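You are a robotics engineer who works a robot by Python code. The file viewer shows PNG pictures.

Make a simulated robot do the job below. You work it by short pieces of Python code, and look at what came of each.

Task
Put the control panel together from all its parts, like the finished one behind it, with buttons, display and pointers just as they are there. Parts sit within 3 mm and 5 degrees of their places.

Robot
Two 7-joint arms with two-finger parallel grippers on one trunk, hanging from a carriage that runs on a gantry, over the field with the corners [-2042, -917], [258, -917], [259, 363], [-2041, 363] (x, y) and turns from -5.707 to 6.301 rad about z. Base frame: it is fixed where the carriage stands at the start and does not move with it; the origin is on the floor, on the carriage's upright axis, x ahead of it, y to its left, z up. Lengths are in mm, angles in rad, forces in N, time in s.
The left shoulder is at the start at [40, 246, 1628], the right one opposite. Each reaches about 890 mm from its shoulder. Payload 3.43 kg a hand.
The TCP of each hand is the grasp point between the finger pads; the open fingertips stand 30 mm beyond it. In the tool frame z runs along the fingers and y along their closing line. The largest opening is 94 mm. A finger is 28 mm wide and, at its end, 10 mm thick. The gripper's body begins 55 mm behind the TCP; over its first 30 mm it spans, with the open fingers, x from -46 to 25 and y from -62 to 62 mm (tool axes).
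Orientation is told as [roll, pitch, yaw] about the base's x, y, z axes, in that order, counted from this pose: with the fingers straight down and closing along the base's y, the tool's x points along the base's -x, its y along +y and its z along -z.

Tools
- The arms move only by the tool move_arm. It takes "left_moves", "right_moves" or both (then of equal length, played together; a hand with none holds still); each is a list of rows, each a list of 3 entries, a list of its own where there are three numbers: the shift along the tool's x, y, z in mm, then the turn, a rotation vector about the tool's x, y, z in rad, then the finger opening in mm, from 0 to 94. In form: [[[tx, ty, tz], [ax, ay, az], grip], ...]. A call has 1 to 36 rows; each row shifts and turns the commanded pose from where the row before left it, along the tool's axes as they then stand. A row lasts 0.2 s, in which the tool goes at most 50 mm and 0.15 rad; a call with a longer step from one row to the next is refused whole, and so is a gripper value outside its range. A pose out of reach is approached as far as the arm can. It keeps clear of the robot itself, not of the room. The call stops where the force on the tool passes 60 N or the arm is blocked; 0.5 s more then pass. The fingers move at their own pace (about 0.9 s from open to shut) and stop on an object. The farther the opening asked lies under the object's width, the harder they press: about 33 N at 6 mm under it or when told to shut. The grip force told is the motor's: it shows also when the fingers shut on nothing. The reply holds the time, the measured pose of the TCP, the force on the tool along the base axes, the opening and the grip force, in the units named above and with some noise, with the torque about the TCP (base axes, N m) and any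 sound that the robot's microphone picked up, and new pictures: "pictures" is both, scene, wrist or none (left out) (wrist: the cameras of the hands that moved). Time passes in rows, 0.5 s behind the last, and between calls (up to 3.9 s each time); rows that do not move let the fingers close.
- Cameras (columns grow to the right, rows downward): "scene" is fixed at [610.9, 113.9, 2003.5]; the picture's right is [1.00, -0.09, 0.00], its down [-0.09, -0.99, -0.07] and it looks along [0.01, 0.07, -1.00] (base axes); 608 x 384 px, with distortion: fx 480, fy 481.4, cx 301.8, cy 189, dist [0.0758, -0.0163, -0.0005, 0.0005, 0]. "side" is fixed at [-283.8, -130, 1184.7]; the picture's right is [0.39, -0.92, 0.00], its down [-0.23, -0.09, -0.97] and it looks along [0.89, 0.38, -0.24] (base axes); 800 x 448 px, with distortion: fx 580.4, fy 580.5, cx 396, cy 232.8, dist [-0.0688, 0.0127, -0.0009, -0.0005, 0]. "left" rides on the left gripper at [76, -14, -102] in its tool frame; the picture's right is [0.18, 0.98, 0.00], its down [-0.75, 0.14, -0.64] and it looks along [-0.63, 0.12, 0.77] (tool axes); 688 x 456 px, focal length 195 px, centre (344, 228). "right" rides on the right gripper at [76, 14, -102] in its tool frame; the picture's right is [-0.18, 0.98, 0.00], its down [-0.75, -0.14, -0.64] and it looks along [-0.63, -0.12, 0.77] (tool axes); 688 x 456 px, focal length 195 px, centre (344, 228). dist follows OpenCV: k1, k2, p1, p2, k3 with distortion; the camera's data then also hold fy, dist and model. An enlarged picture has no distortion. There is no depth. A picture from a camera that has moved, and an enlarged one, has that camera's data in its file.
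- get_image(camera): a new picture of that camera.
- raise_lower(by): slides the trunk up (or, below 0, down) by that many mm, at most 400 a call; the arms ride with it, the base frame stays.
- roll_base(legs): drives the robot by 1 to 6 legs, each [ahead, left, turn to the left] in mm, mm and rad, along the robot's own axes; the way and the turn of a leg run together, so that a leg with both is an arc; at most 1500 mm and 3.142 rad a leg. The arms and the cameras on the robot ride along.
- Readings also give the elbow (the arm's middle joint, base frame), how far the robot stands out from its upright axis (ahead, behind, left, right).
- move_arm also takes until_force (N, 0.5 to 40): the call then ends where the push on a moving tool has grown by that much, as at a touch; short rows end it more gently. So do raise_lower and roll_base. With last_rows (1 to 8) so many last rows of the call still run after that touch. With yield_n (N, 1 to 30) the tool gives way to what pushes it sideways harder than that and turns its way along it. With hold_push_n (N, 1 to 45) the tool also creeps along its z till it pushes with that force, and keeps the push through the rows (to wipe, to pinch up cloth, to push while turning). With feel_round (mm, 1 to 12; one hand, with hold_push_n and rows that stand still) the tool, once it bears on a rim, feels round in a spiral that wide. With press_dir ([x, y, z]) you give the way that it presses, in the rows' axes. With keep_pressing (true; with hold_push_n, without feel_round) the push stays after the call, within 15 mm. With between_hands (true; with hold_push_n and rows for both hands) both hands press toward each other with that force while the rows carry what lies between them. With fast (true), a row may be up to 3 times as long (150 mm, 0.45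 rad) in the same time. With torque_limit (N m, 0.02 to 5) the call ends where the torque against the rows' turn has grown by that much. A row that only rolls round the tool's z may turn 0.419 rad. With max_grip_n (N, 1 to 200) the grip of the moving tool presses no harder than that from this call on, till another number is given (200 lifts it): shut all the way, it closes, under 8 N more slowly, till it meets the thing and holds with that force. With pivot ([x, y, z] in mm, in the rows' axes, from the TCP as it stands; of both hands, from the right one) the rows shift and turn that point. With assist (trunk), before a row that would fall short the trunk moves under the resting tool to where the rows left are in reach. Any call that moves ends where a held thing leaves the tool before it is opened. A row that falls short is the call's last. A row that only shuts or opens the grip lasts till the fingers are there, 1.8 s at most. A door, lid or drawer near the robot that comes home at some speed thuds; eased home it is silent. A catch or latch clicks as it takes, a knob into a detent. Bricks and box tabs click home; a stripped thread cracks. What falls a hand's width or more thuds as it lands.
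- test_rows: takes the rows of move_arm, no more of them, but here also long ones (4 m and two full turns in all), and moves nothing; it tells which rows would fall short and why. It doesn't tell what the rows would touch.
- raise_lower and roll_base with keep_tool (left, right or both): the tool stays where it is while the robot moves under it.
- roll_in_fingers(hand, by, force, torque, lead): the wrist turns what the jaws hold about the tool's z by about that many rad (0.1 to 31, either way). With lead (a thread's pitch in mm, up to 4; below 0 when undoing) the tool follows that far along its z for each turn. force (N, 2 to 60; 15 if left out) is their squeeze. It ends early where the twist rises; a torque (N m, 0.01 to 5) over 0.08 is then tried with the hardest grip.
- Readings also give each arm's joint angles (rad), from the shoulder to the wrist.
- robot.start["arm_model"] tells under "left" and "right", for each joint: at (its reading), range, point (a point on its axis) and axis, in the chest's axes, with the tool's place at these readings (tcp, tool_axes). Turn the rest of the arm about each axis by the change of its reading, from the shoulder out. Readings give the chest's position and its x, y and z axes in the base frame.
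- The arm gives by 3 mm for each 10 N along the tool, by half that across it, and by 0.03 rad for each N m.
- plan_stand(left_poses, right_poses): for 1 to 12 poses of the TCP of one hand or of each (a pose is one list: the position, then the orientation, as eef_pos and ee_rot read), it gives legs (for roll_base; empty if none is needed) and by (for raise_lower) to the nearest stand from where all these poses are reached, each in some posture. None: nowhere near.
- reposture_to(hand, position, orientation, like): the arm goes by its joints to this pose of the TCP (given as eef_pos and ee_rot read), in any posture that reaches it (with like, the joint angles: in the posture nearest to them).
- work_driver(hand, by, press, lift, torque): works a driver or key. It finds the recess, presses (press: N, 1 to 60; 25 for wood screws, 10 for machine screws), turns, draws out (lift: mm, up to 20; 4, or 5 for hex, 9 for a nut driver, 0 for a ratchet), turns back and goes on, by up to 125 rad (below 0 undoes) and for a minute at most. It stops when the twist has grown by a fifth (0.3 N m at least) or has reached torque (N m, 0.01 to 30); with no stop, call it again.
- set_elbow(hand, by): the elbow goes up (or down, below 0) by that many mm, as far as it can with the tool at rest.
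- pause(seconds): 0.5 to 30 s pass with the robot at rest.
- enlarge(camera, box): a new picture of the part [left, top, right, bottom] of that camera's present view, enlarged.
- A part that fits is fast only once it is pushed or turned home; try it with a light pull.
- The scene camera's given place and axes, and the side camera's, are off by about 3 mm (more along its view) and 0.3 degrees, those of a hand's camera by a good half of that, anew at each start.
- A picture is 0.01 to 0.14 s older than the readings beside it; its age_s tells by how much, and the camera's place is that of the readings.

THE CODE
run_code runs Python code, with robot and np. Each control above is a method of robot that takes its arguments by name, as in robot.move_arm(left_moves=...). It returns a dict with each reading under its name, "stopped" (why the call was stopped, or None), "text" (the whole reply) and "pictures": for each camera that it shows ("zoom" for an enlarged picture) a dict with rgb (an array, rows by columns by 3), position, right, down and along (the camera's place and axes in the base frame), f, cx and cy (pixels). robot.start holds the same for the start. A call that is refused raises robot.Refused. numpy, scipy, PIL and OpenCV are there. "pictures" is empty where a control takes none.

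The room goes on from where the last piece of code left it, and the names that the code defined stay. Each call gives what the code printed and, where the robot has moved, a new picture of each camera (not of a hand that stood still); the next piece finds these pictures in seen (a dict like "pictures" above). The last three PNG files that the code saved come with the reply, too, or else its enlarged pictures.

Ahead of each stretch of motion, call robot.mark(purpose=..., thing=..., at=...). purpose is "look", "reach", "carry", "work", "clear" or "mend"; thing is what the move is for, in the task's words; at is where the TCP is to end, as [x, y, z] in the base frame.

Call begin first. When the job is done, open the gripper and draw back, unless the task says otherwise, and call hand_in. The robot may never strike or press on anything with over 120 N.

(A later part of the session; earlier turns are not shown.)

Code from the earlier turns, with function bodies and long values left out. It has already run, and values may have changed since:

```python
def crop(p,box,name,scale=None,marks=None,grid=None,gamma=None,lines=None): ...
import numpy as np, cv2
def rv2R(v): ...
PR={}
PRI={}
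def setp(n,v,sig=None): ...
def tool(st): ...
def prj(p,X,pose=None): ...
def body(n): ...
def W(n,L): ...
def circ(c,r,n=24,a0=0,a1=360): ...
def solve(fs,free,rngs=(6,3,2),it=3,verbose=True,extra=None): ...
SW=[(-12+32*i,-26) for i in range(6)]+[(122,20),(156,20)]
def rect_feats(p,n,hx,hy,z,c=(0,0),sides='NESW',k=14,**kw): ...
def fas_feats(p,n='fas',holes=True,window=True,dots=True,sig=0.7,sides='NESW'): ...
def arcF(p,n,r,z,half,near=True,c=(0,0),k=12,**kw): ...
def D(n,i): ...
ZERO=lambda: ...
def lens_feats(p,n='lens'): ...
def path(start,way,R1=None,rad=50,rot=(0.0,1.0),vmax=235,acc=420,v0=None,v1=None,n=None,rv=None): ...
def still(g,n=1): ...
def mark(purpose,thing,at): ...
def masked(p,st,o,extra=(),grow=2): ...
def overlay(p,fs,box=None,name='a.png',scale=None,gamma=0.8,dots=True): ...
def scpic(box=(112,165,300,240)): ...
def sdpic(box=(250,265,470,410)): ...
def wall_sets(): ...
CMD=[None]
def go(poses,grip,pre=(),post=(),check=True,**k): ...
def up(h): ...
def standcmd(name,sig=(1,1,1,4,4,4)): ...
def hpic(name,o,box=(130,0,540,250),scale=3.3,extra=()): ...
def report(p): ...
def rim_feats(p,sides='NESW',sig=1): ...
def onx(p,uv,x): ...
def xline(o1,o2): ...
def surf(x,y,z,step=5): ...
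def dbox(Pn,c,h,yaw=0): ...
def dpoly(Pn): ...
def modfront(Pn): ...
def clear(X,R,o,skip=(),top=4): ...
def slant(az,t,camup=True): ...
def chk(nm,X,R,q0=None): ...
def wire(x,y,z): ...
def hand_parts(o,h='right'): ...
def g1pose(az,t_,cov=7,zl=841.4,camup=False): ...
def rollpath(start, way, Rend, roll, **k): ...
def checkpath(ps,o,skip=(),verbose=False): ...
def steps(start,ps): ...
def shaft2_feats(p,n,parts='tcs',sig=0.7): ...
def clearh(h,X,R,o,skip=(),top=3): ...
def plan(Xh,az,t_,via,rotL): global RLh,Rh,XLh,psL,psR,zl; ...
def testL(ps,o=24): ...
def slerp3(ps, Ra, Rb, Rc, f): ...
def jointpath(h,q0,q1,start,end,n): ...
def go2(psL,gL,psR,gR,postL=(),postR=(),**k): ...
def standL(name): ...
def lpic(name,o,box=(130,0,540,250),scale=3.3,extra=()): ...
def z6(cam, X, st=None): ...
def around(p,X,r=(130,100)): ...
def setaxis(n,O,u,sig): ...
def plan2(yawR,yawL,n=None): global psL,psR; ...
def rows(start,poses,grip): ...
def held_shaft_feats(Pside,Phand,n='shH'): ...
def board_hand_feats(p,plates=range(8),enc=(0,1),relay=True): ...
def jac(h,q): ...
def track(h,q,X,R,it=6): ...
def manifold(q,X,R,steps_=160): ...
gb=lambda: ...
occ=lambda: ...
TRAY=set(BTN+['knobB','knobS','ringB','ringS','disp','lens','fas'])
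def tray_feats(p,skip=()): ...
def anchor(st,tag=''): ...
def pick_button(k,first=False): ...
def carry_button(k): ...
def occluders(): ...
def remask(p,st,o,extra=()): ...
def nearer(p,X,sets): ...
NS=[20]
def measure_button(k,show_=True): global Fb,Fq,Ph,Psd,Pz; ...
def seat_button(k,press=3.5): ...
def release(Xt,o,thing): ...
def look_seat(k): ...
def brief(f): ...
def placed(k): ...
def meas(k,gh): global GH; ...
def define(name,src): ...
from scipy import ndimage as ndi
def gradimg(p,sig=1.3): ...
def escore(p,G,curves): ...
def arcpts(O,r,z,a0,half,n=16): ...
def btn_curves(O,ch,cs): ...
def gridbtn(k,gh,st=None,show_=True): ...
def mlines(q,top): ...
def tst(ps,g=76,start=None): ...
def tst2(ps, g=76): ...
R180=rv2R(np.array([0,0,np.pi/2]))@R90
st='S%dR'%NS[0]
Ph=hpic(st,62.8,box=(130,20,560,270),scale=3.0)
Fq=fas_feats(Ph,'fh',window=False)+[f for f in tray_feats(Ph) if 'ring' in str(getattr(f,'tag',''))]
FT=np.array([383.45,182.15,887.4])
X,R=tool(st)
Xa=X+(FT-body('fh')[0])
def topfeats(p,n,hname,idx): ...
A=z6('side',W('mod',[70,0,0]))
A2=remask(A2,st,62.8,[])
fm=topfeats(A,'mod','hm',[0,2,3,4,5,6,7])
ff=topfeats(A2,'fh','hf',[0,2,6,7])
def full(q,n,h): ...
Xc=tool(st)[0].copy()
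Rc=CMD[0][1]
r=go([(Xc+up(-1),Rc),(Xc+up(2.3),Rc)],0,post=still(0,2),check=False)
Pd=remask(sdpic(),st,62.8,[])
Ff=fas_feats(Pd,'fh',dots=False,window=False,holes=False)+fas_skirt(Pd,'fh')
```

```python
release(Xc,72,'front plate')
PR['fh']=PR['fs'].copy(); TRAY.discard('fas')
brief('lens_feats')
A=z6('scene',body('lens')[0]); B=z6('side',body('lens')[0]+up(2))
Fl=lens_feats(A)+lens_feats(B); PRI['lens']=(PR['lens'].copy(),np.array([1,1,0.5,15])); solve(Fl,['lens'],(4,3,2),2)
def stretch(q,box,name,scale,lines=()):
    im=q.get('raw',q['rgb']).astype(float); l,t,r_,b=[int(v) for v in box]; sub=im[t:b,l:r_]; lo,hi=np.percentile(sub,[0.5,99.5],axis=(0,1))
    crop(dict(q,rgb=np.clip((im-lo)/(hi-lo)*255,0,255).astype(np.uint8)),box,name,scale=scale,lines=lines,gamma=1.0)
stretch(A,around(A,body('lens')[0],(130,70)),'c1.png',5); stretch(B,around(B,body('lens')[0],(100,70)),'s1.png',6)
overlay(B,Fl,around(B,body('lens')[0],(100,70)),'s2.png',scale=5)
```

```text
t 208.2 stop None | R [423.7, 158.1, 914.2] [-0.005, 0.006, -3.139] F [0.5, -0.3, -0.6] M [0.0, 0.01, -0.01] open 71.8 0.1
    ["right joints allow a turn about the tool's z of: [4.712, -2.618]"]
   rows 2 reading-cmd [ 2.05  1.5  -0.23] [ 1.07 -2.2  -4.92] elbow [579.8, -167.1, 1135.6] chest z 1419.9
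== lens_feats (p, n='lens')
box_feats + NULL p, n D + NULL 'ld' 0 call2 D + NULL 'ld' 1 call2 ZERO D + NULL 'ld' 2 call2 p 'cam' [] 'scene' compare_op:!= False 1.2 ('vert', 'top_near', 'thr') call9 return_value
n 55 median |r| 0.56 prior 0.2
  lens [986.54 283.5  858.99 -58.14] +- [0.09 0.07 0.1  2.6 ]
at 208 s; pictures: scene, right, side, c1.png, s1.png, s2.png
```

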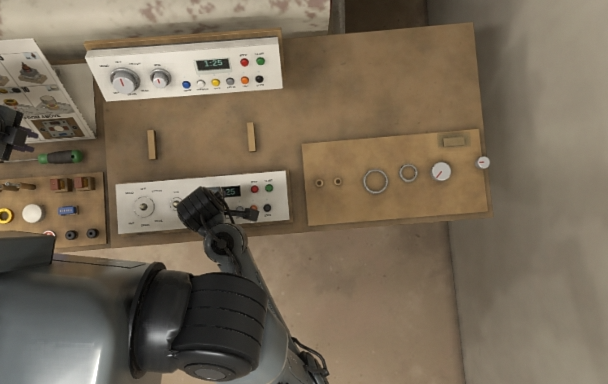

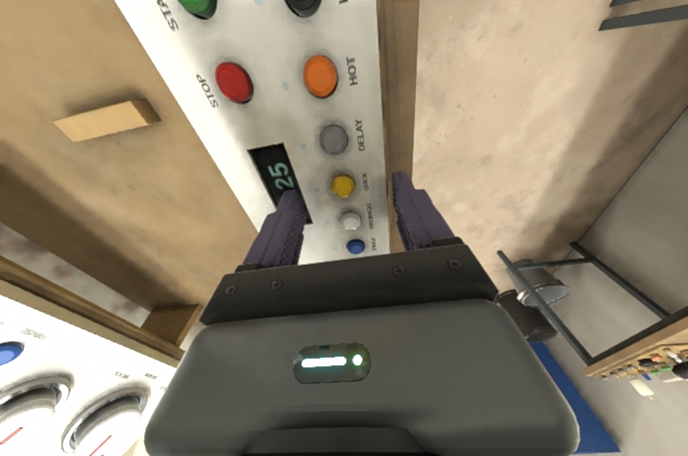

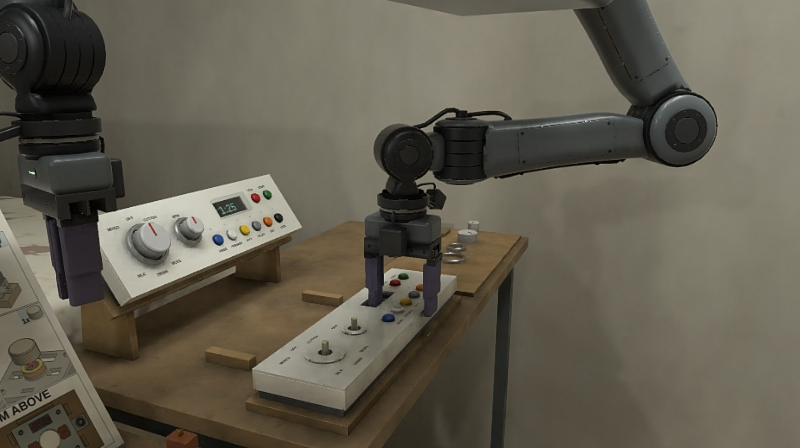

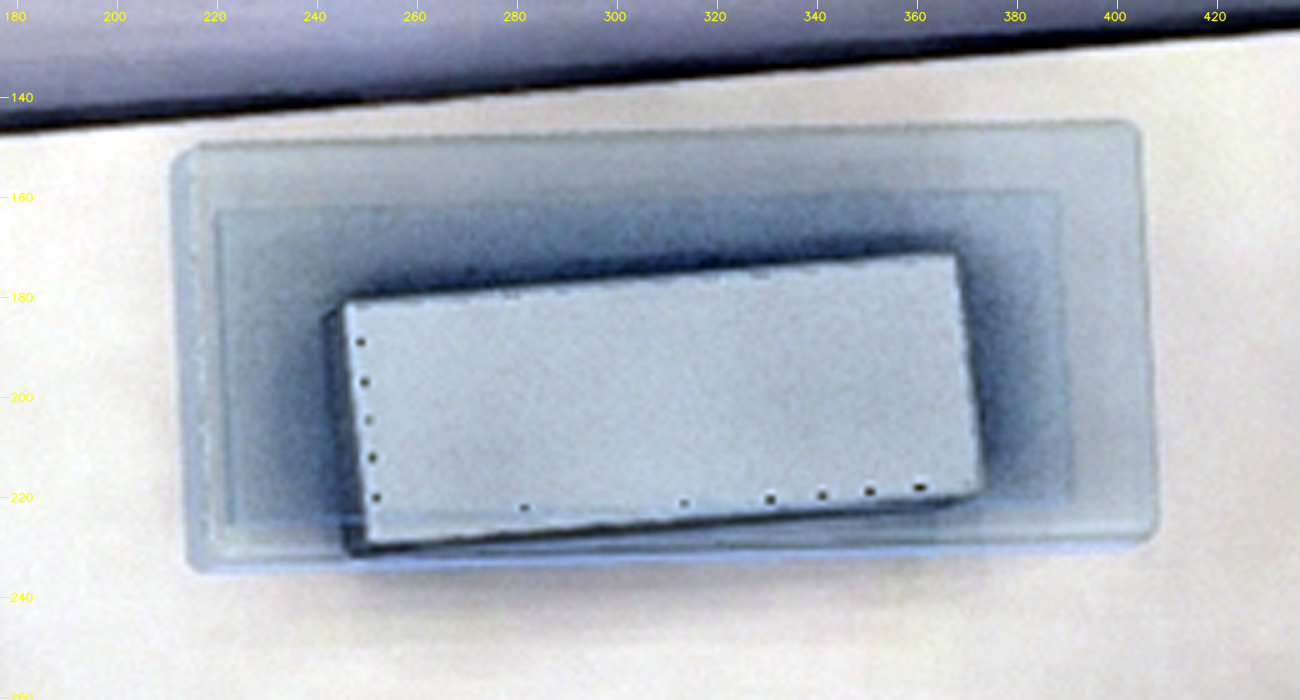

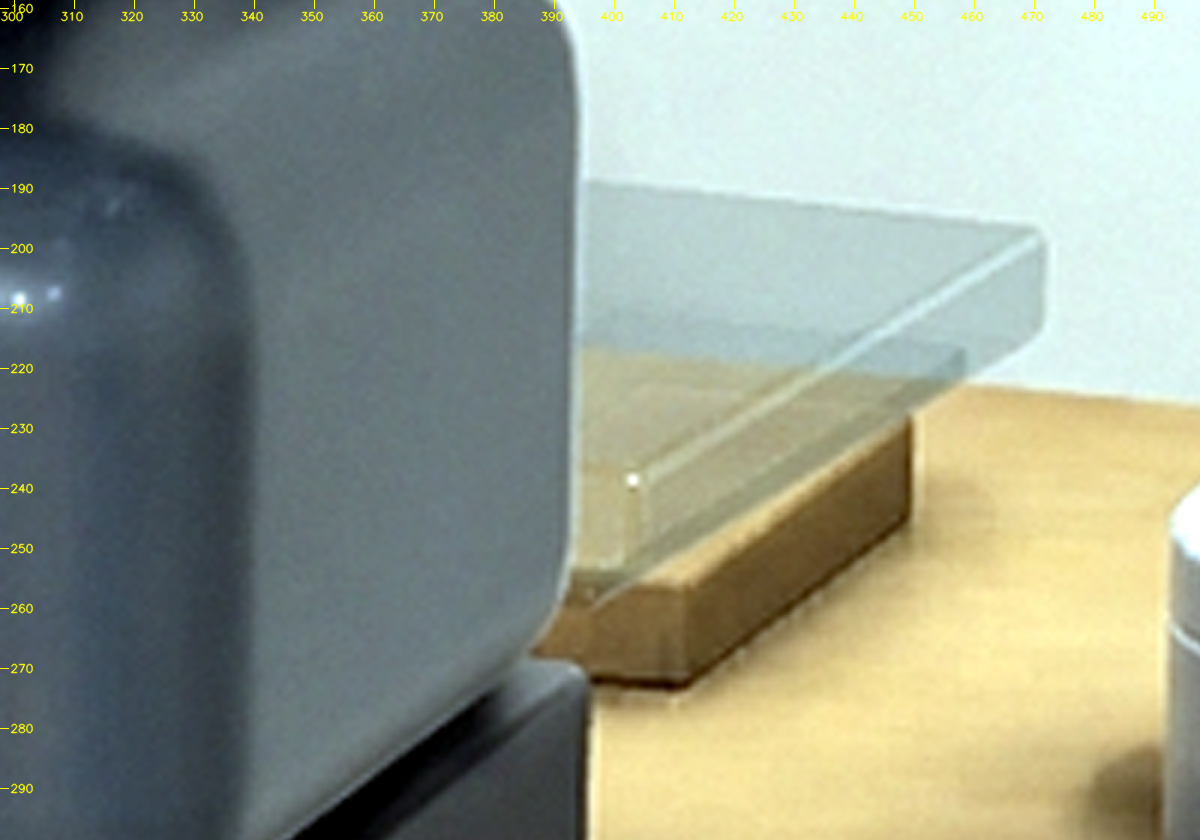

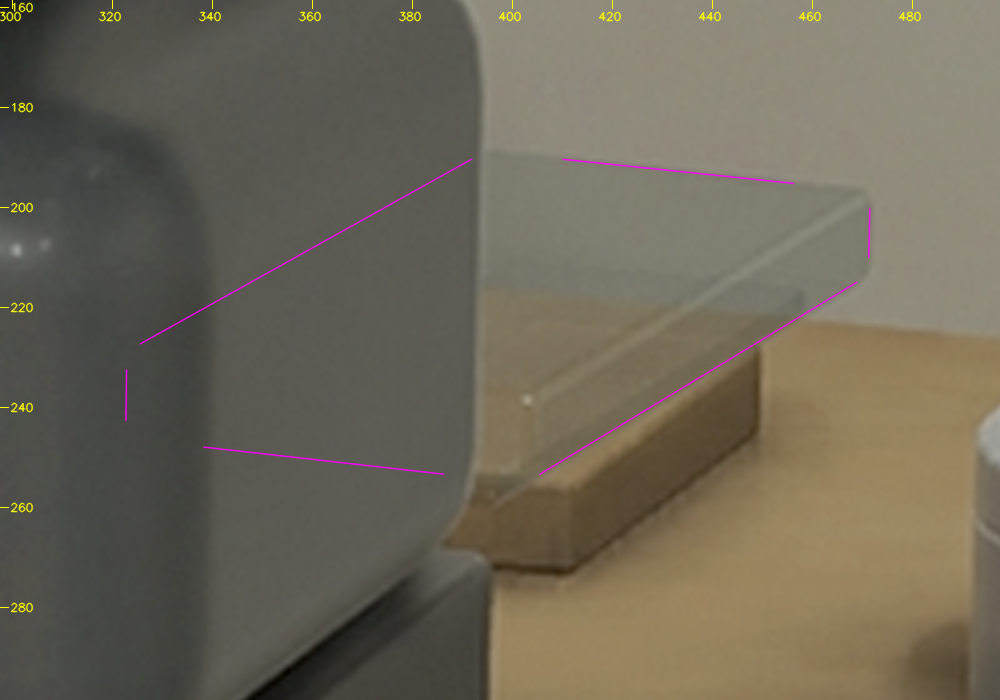

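```python
PR['lens'][2]=859.15
Gl=np.array([*PR['lens'][:2],859.15+31+1.0]); Rl=rv2R(np.array([0,0,PR['lens'][3]/1000-0.003]))@R180; X=CMD[0][0]
mark('reach','display pane',Gl)
ps=path(CMD[0],[X+up(36),Gl+up(52),Gl+up(12)],Rl,rad=[16,28],rot=(30,20),v0=(8,70),v1=(10,60))
g=[72]*3+[46]
r=go(ps,g)
NS[0]+=1; st='S%dR'%NS[0]
Ph=hpic(st,46,box=(130,20,560,270),scale=3.0)
Fq=tray_feats(Ph); print(TRAY,set(getattr(f,'tag','') for f in Fq))
B=remask(z6('side',body('lens')[0]+up(2)),st,46,[])
Fl=lens_feats(B); PRI['lens']=(PR['lens'].copy(),np.array([0.3,0.3,0.2,4]))
solve(Fq+Fl,[st,'lens'],(14,9,5,3,2),2); report(Ph)
overlay(Ph,Fq,None,'h1.png',scale=1.0,gamma=0.8); overlay(B,Fl,around(B,body('lens')[0],(130,100)),'s2.png',scale=4)
```

```text
t 212.4 stop None | R [987.0, 282.0, 903.2] [-0.002, 0.0, 3.087] F [0.2, 0.2, -1.0] M [0.03, -0.04, 0.0] open 45.9 0.0
    ["right joints allow a turn about the tool's z of: [6.283, -1.92]"]
   rows 19 reading-cmd [ 0.46 -1.5   0.05] [ 2.   -0.11  3.05] elbow [677.2, 100.6, 1146.4] chest z 1419.8
{'knobB', 'ringS', 'lens', 'knobS', 'ringB'} {'knobS', 'ringS', 'knobB', 'ptr', 'ringB'}
n 140 median |r| 0.54 prior 10.6
  S37R [ 0.91 -1.37 -0.37  1.8  -1.36  3.66] +- [0.09 0.07 0.15 1.64 1.46 0.67]
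  lens [986.88 282.89 859.34 -54.55] +- [0.27 0.14 0.1  3.09]
true [987.45 282.13 902.78] | cmd-true [-0.91  1.37  0.37] [-1.8  1.4 -3.7] | read-true [-0.45 -0.13  0.42] [ 0.2  1.2 -0.6] | cam-true [ 0.67 -0.49  0.66] [-0.8  1.7  0.5]
at 212 s; pictures: scene, right, side, h1.png, s2.png
```

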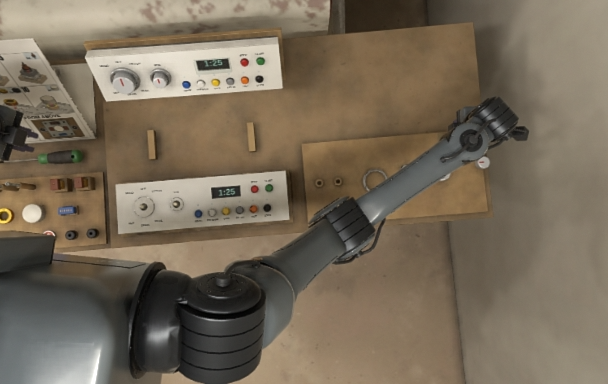

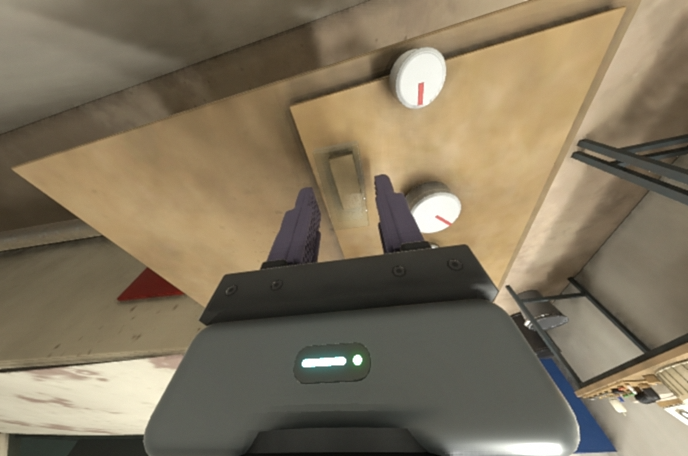

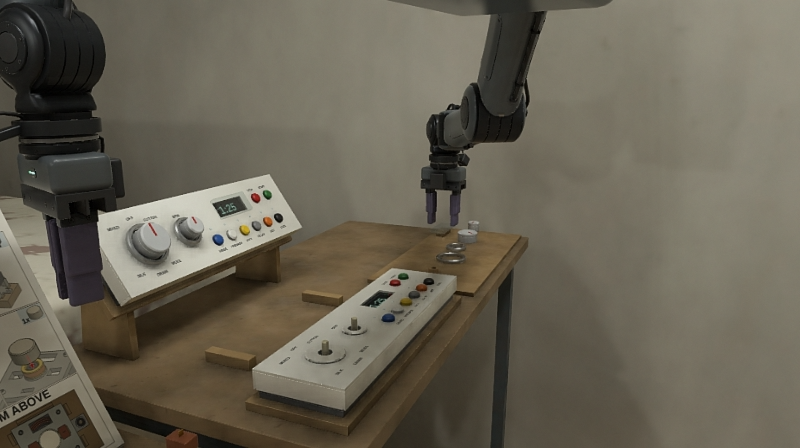

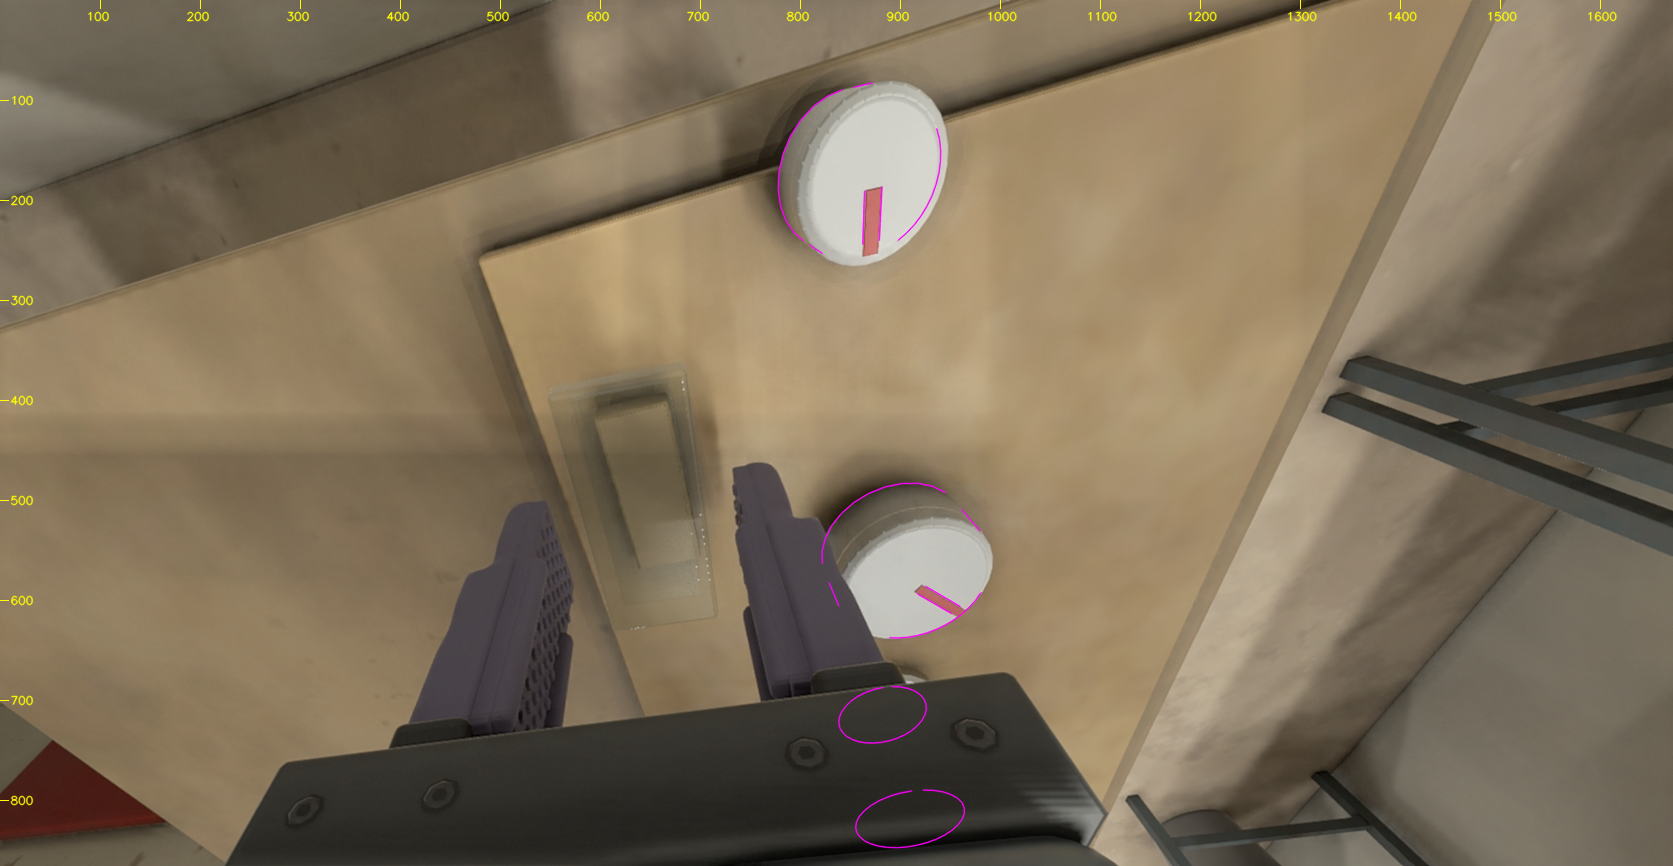

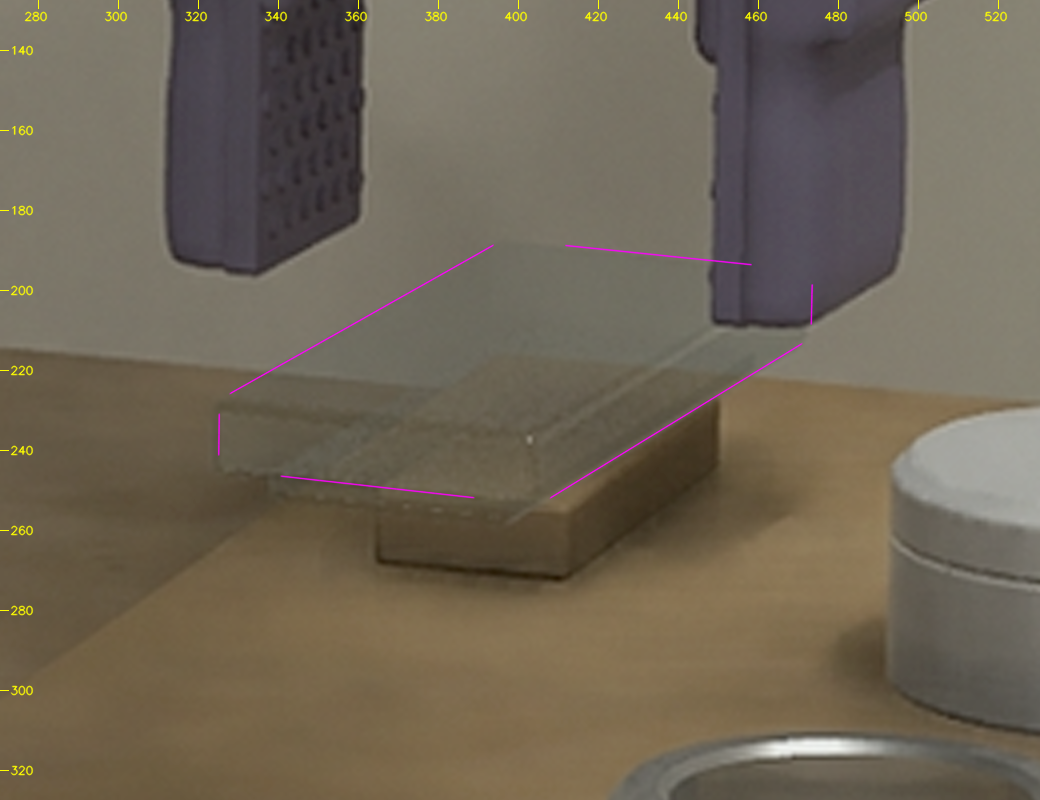

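```python
Pc=scpic(); Pd=sdpic()
setp('fs',[383.3,182.25,888.4,0.5,0,0],[1,1,0.5,3,0.01,0.01])
Ff=fas_feats(Pc,'fs',holes=False)+fas_feats(Pd,'fs',holes=False,window=False)+fas_skirt(Pd,'fs'); solve(Ff,['fs'],(4,3,2),2)
anchor(st,'pane pick')
LH=32.0
Gl=np.array([986.6,283.2,859.25+LH]); Rl=rv2R(np.array([-0.001,0.001,-0.003]))@CMD[0][1]
r=go(path(CMD[0],[Gl],Rl,vmax=50),46,post=still(0),max_grip_n=22)
print(r['right_opening'],r['right_grasp_force']); assert 31<r['right_opening']<35
TRAY.discard('lens')
Hl=W('fs',[55,19,LH+7]); X=CMD[0][0]; mark('carry','display pane',Hl-up(7))
zt=894.7+3+12+LH
Rp=rv2R(np.array([0,0,0.057+PR['fs'][3]/1000+0.005]))@Rl
ps=path(CMD[0],[[X[0],X[1],zt-6],[Hl[0],Hl[1],zt+2],Hl],Rp,rad=[28,12],rot=(25,50),v0=(6,50),v1=(8,45))
r=go(ps,0)
NS[0]+=1; st='S%dR'%NS[0]
Ph=hpic(st,33,box=(130,0,560,270),scale=3.0)
Fq=fas_feats(Ph,'fs',holes=False,window=False); solve(Fq,[st],(14,9,5,3,2),2); report(Ph)
overlay(Ph,Fq,[200,0,1000,750],'h1.png',scale=1.4,gamma=1.0)
B=z6('side',Hl-up(LH)); crop(B,around(B,Hl-up(LH),(170,120)),'s1.png',scale=3.5,gamma=0.8)
```

```text
n 350 median |r| 0.32 prior 0.1
  fs [383.29 182.23 888.41   1.23  -0.     0.  ] +- [0.03 0.02 0.02 0.19 0.01 0.01]
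t 214.2 stop None | R [985.6, 283.2, 892.6] [-0.002, -0.001, 3.078] F [-0.5, -0.7, -0.6] M [0.02, -0.02, -0.05] open 32.9 18.9
    ["right joints allow a turn about the tool's z of: [6.283, -1.92]"]
   rows 3 reading-cmd [-1.    0.    1.35] [ 3.06 -0.13 -2.95] elbow [680.1, 100.9, 1147.4] chest z 1419.8
32.9 18.9
t 218.3 stop None | R [437.5, 202.4, 928.2] [-0.003, -0.003, 3.141] F [-0.1, -0.9, -0.2] M [0.03, 0.0, 0.03] open 32.9 18.4
    ["right joints allow a turn about the tool's z of: [4.887, -2.094]"]
   rows 18 reading-cmd [-0.76  1.1   0.79] [ 4.06  2.06 -3.19] elbow [544.2, -143.8, 1113.6] chest z 1419.7
n 41 median |r| 0.22 prior 0.5
  S38R [-0.63  0.66  0.39  3.37  1.17 -2.66] +- [0.08 0.1  0.14 1.59 1.54 0.79]
true [437.64 201.96 927.8 ] | cmd-true [ 0.63 -0.66 -0.39] [-3.4 -1.2  2.7] | read-true [-0.14  0.44  0.4 ] [ 0.7  0.9 -0.5] | cam-true [ 1.38 -2.91 -0.12] [2.1 0.7 0. ]
at 218 s; pictures: scene, right, side, h1.png, s1.png
```

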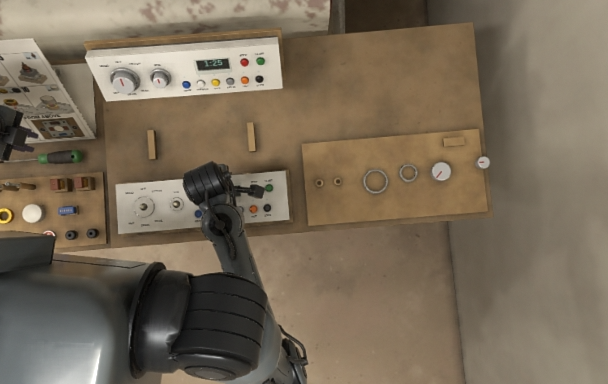

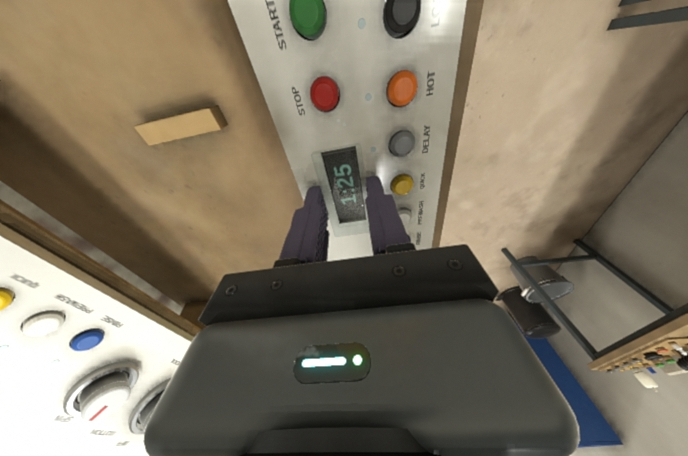

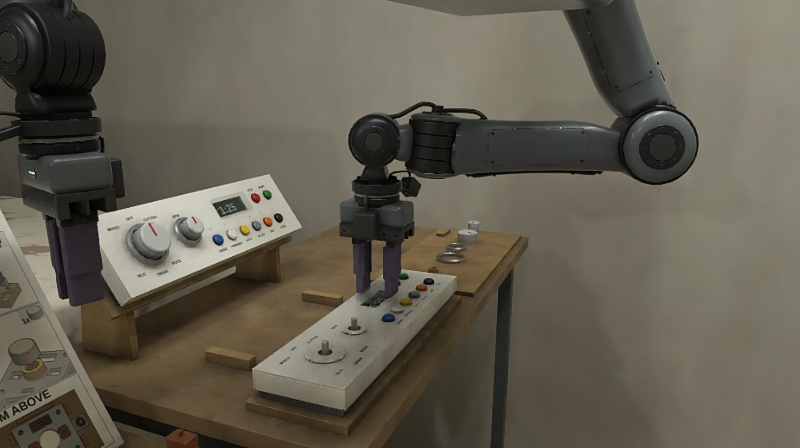

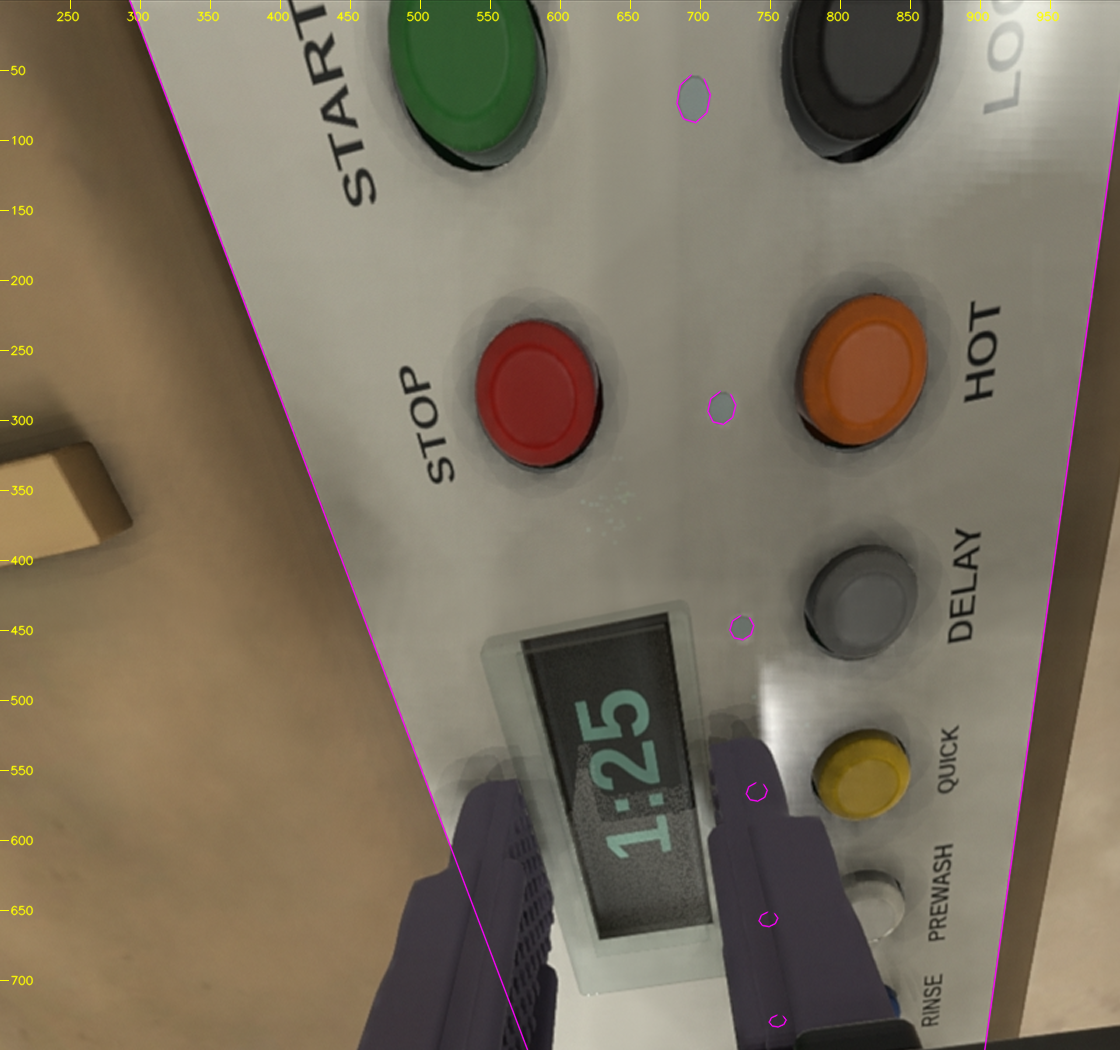

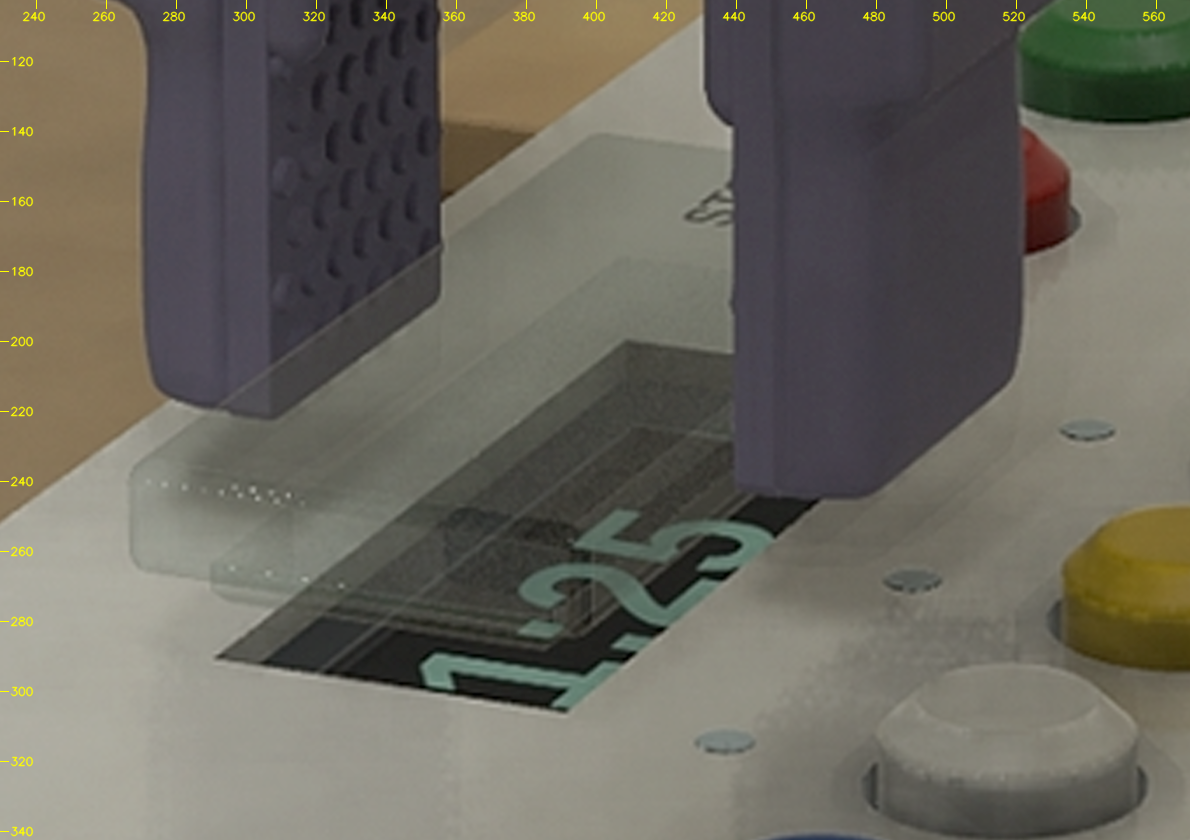

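```python
X,R=tool(st); O=X+R[:,2]*(LH+0.8)+np.array([0.8,0,0])
Hz=masked(z6('right',O,st),st,33); Bm=remask(B,st,33,[])
Fq=fas_feats(Ph,'fs',holes=False,window=True)+rect_feats(Hz,'fs',D('fd',4),D('fd',5),ZERO,c=(55,19),sides='E',k=10)+fas_feats(Bm,'fs',holes=False,window=True,sides='N')
solve(Fq,[st],(4,3,2),2); report(Ph)
X,R=tool(st); O=X+R[:,2]*(LH+0.8)+np.array([0.8,0,0])
setp('lh',[*O,0,0,0],[1.5,0.5,1.2,8,10,15])
Fl=lens_feats(Hz,'lh')+lens_feats(Bm,'lh')
solve(Fl,['lh'],(8,5,3,2),2)
print('pane - window',body('lh')[0]-W('fs',[55,19,0]),'in tool',R.T@(body('lh')[0]-X))
def pl(q,hx=33.4,hy=12.4,h=3):
    L=[prj(q,W('lh',[[-hx,-hy,z],[hx,-hy,z],[hx,hy,z],[-hx,hy,z],[-hx,-hy,z]])) for z in(0,-h)]
    return L+[prj(q,f.fn()) for f in Fl if f.p is q]+[prj(q,W('fs',[[55+a*33.81,19+b*12.88,0] for a,b in((-1,-1),(1,-1),(1,1),(-1,1),(-1,-1))]))]
stretch(Hz,around(Hz,O,(190,228)),'h1.png',2.4,pl(Hz)); stretch(Bm,[250,120,480,320],'s1.png',5,pl(Bm))
```

```text
n 138 median |r| 0.49 prior 0.6
  S38R [-0.69  0.65  0.36  3.32  0.6  -2.53] +- [0.07 0.09 0.09 1.48 1.23 0.62]
true [437.58 201.95 927.77] | cmd-true [ 0.69 -0.65 -0.36] [-3.3 -0.6  2.5] | read-true [-0.08  0.45  0.43] [ 0.7  1.5 -0.7] | cam-true [ 1.44 -2.9  -0.09] [ 2.1  1.2 -0.1]
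n 22 median |r| 0.39 prior 2.8
  lh [438.76 202.22 894.73  -4.44   7.93 -19.1 ] +- [0.33 0.07 0.12 2.47 7.3  3.92]
pane - window [0.49 0.92 6.32] in tool [ 1.23 -0.19 33.04]
at 218 s; pictures: h1.png, s1.png
```

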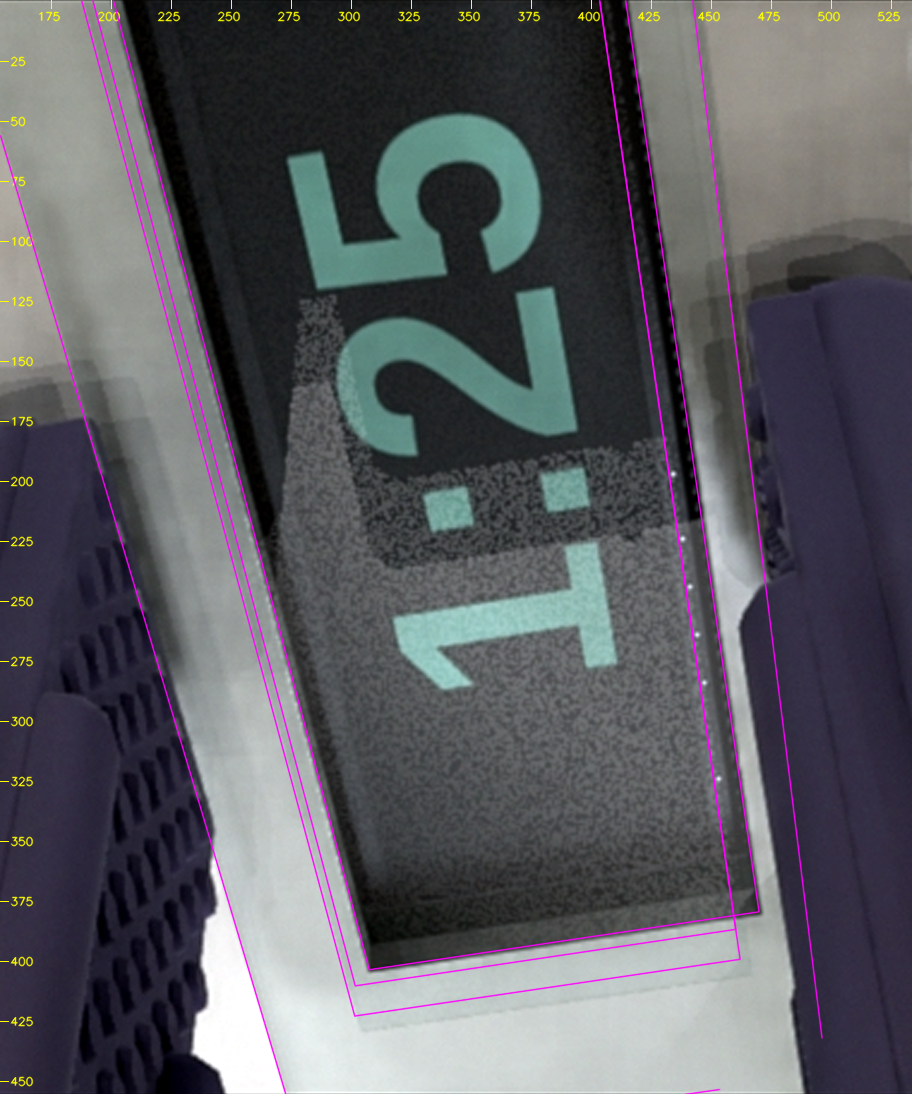

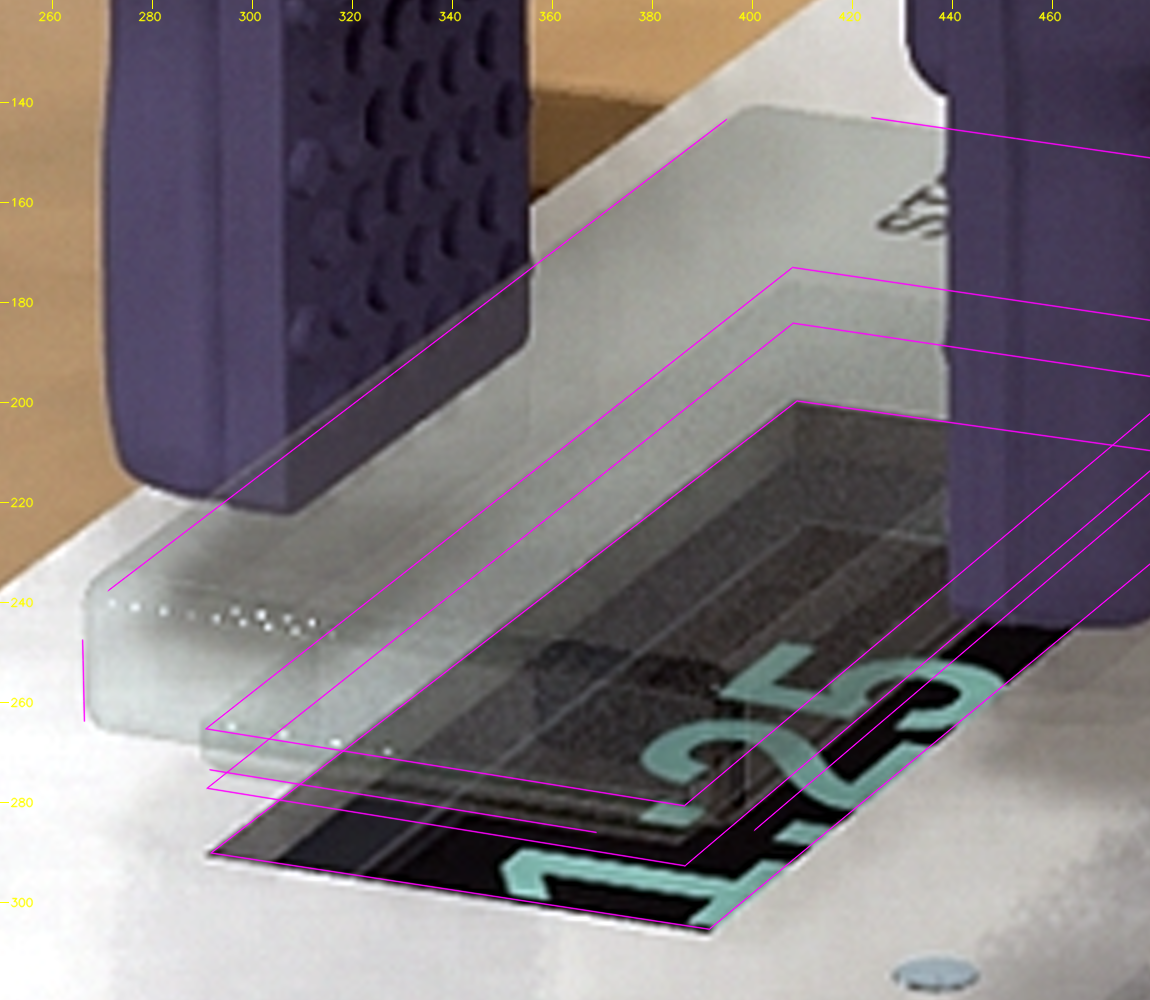

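```python
Hz1=masked(z6('right',O+[30,0,0],st),st,33); Hz2=masked(z6('right',O+[-25,0,0],st),st,33)
def st2(q,box,name,scale,lo,hi,lines=()):
    im=q.get('raw',q['rgb']).astype(float); g=ndi.gaussian_filter(im.mean(-1),0.8); g=np.clip((g-lo)/(hi-lo)*255,0,255).astype(np.uint8)
    crop(dict(q,rgb=np.dstack([g]*3)),box,name,scale=scale,lines=lines,gamma=1.0)
for q in(Hz1,Hz2,Bm): print(np.percentile(q['raw'].mean(-1),[20,40,60,80,95]))
b1=around(Hz1,O+[36,0,0],(200,90)); b2=around(Hz2,O+[-36,0,2],(170,80))
g1=Hz1['raw'].mean(-1)[int(b1[1]):int(b1[3]),int(b1[0]):int(b1[2])]; g2=Hz2['raw'].mean(-1)[int(b2[1]):int(b2[3]),int(b2[0]):int(b2[2])]
st2(Hz1,b1,'h1.png',3.2,*np.percentile(g1,[33,99])); st2(Hz2,b2,'h2.png',3.8,*np.percentile(g2,[50,97])); st2(Bm,[250,120,480,320],'s1.png',5,95,160)
```

```text
[ 63.33 111.67 130.   137.33 149.67]
[ 52.67  58.    74.   134.67 181.67]
[ 53.33  88.67  98.67 119.   151.67]
at 218 s; pictures: h1.png, h2.png, s1.png
```

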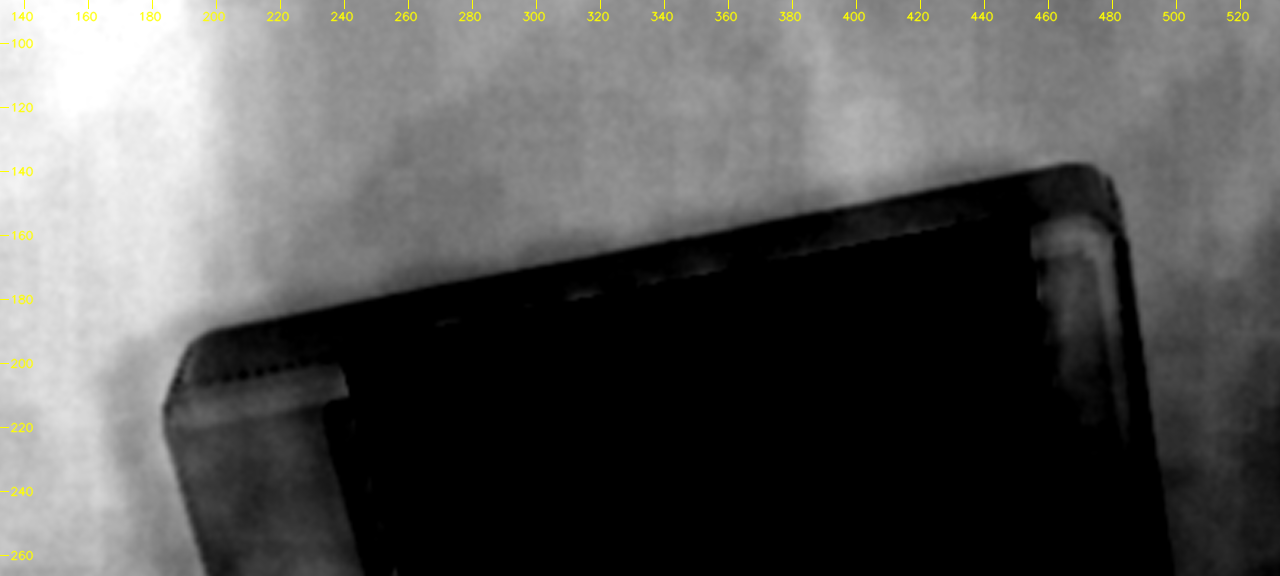

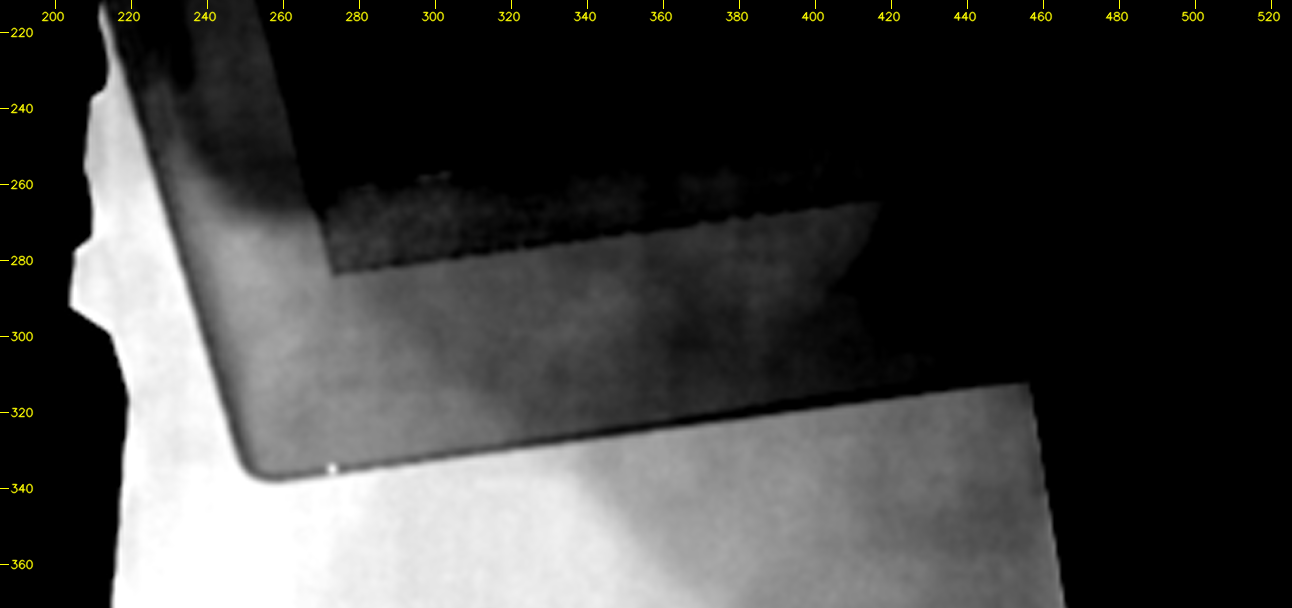

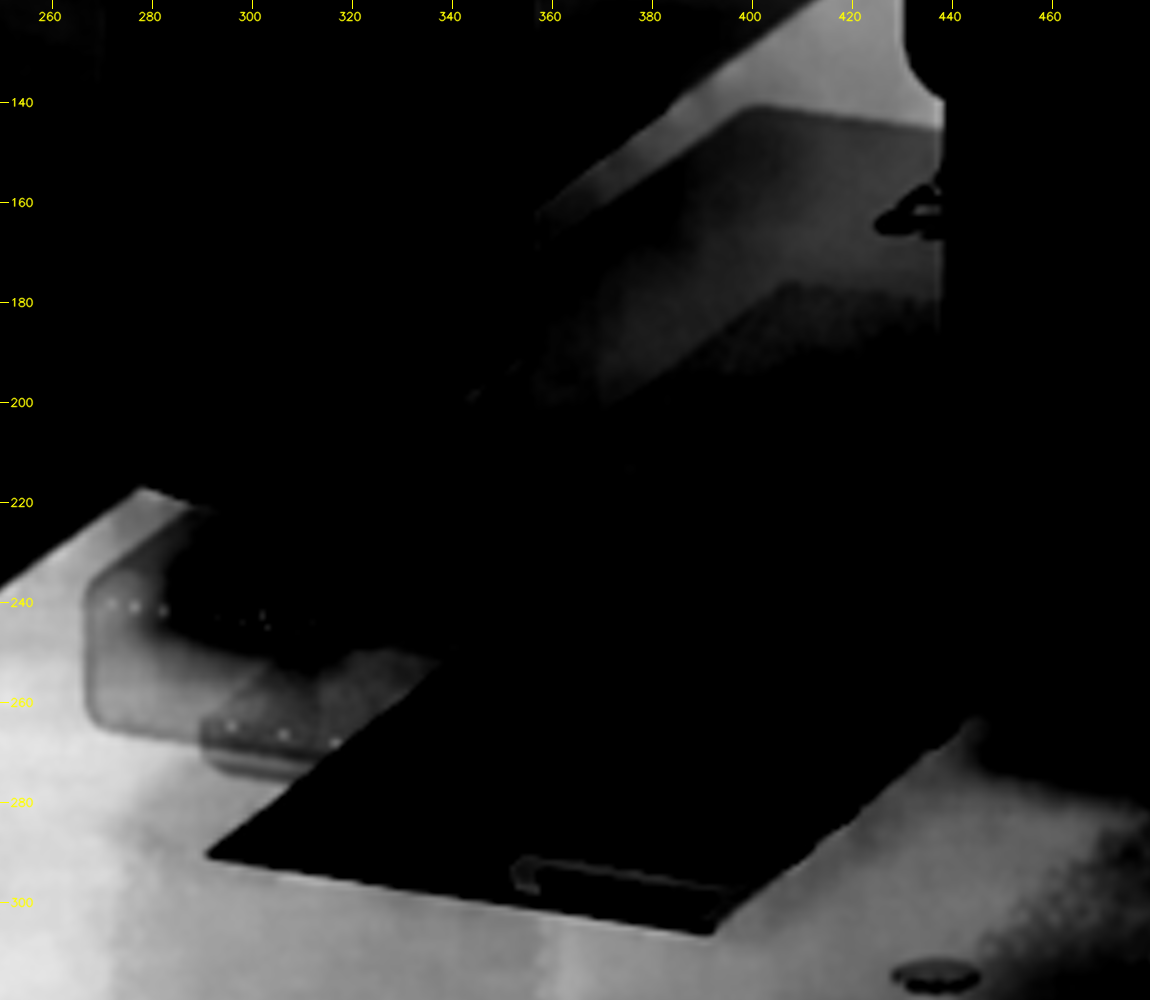

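```python
define('capsule','''
def caps(p,n,a,b,s0,s1,k=10,dn='rd_l',**kw):
    def fn():
        hx,hy,h,r=PR[dn]
        loc=lambda s:np.array([s[0]*(hx-r),s[1]*(hy-r),r+s[2]*(h-2*r)])
        A,B_=W(n,loc(a)),W(n,loc(b)); t=np.linspace(s0,s1,k)[:,None]; P=A+t*(B_-A); C=campose(p)[0]
        nn=np.cross(B_-A,P-C); nn/=np.linalg.norm(nn,axis=1)[:,None]; nn*=np.sign(((P-W(n,[0,0,h/2]))*nn).sum(1))[:,None]
        return P+r*nn
    return [F(p,fn,tag='caps',**kw)]
''')
setp('rd_l',[38,17,7,1.3],[0.4,0.3,0.3,0.4]); setp('lh',[438.3,202.1,895.2,-2,3,0],[1.5,0.5,1.2,8,4,4])
Br=dict(B)
Fl=(caps(Hz1,'lh',(1,-1,0),(1,1,0),0.08,0.92,k=14,thr=1.2)+caps(Hz1,'lh',(1,1,1),(-1,1,1),0.03,0.25,thr=1.2)+caps(Hz1,'lh',(1,-1,1),(-1,-1,1),0.03,0.25,thr=1.2)
   +caps(Hz2,'lh',(-1,1,1),(-1,-1,1),0.05,0.8,k=14,thr=1.2)+caps(Hz2,'lh',(-1,1,1),(1,1,1),0.03,0.2,thr=1.2)
   +caps(Br,'lh',(-1,1,0),(-1,-1,0),0.03,0.14,k=5,thr=1.0)+caps(Br,'lh',(-1,1,0),(-1,1,1),0.1,0.9,k=5,thr=1.0)+caps(Br,'lh',(-1,1,1),(1,1,1),0.02,0.12,k=5,thr=1.0)
   +caps(Br,'lh',(-1,1,1),(1,1,1),0.75,0.97,k=8,thr=1.0)+caps(Br,'lh',(1,1,1),(1,-1,1),0.04,0.3,k=8,thr=1.0))
solve(Fl,['lh','rd_l'],(6,4,3,2),2)
print('pane - window',body('lh')[0]-W('fs',[55,19,0]),'in tool',R.T@(body('lh')[0]-X))
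def pl(q,hx=33.4,hy=12.5,h=2.5):
    L=[prj(q,W('lh',[[-hx,-hy,z],[hx,-hy,z],[hx,hy,z],[-hx,hy,z],[-hx,-hy,z]])) for z in(0,)]
    return L+[prj(q,f.fn()) for f in Fl if f.p is q]
stretch(Hz1,b1,'h1.png',3,pl(Hz1)); stretch(Hz2,b2,'h2.png',3.5,pl(Hz2)); stretch(Br,[250,120,480,320],'s1.png',5,pl(Br))
```

```text
n 89 median |r| 0.1 prior 4.4
  lh [438.17 201.91 895.19  -1.78   3.4   -1.3 ] +- [0.04 0.03 0.11 0.73 2.95 1.29]
  rd_l [37.87 16.87  7.42  0.75] +- [0.09 0.03 0.18 0.27]
pane - window [-0.09  0.61  6.78] in tool [ 0.65  0.12 32.58]
at 218 s; pictures: h1.png, h2.png, s1.png
```

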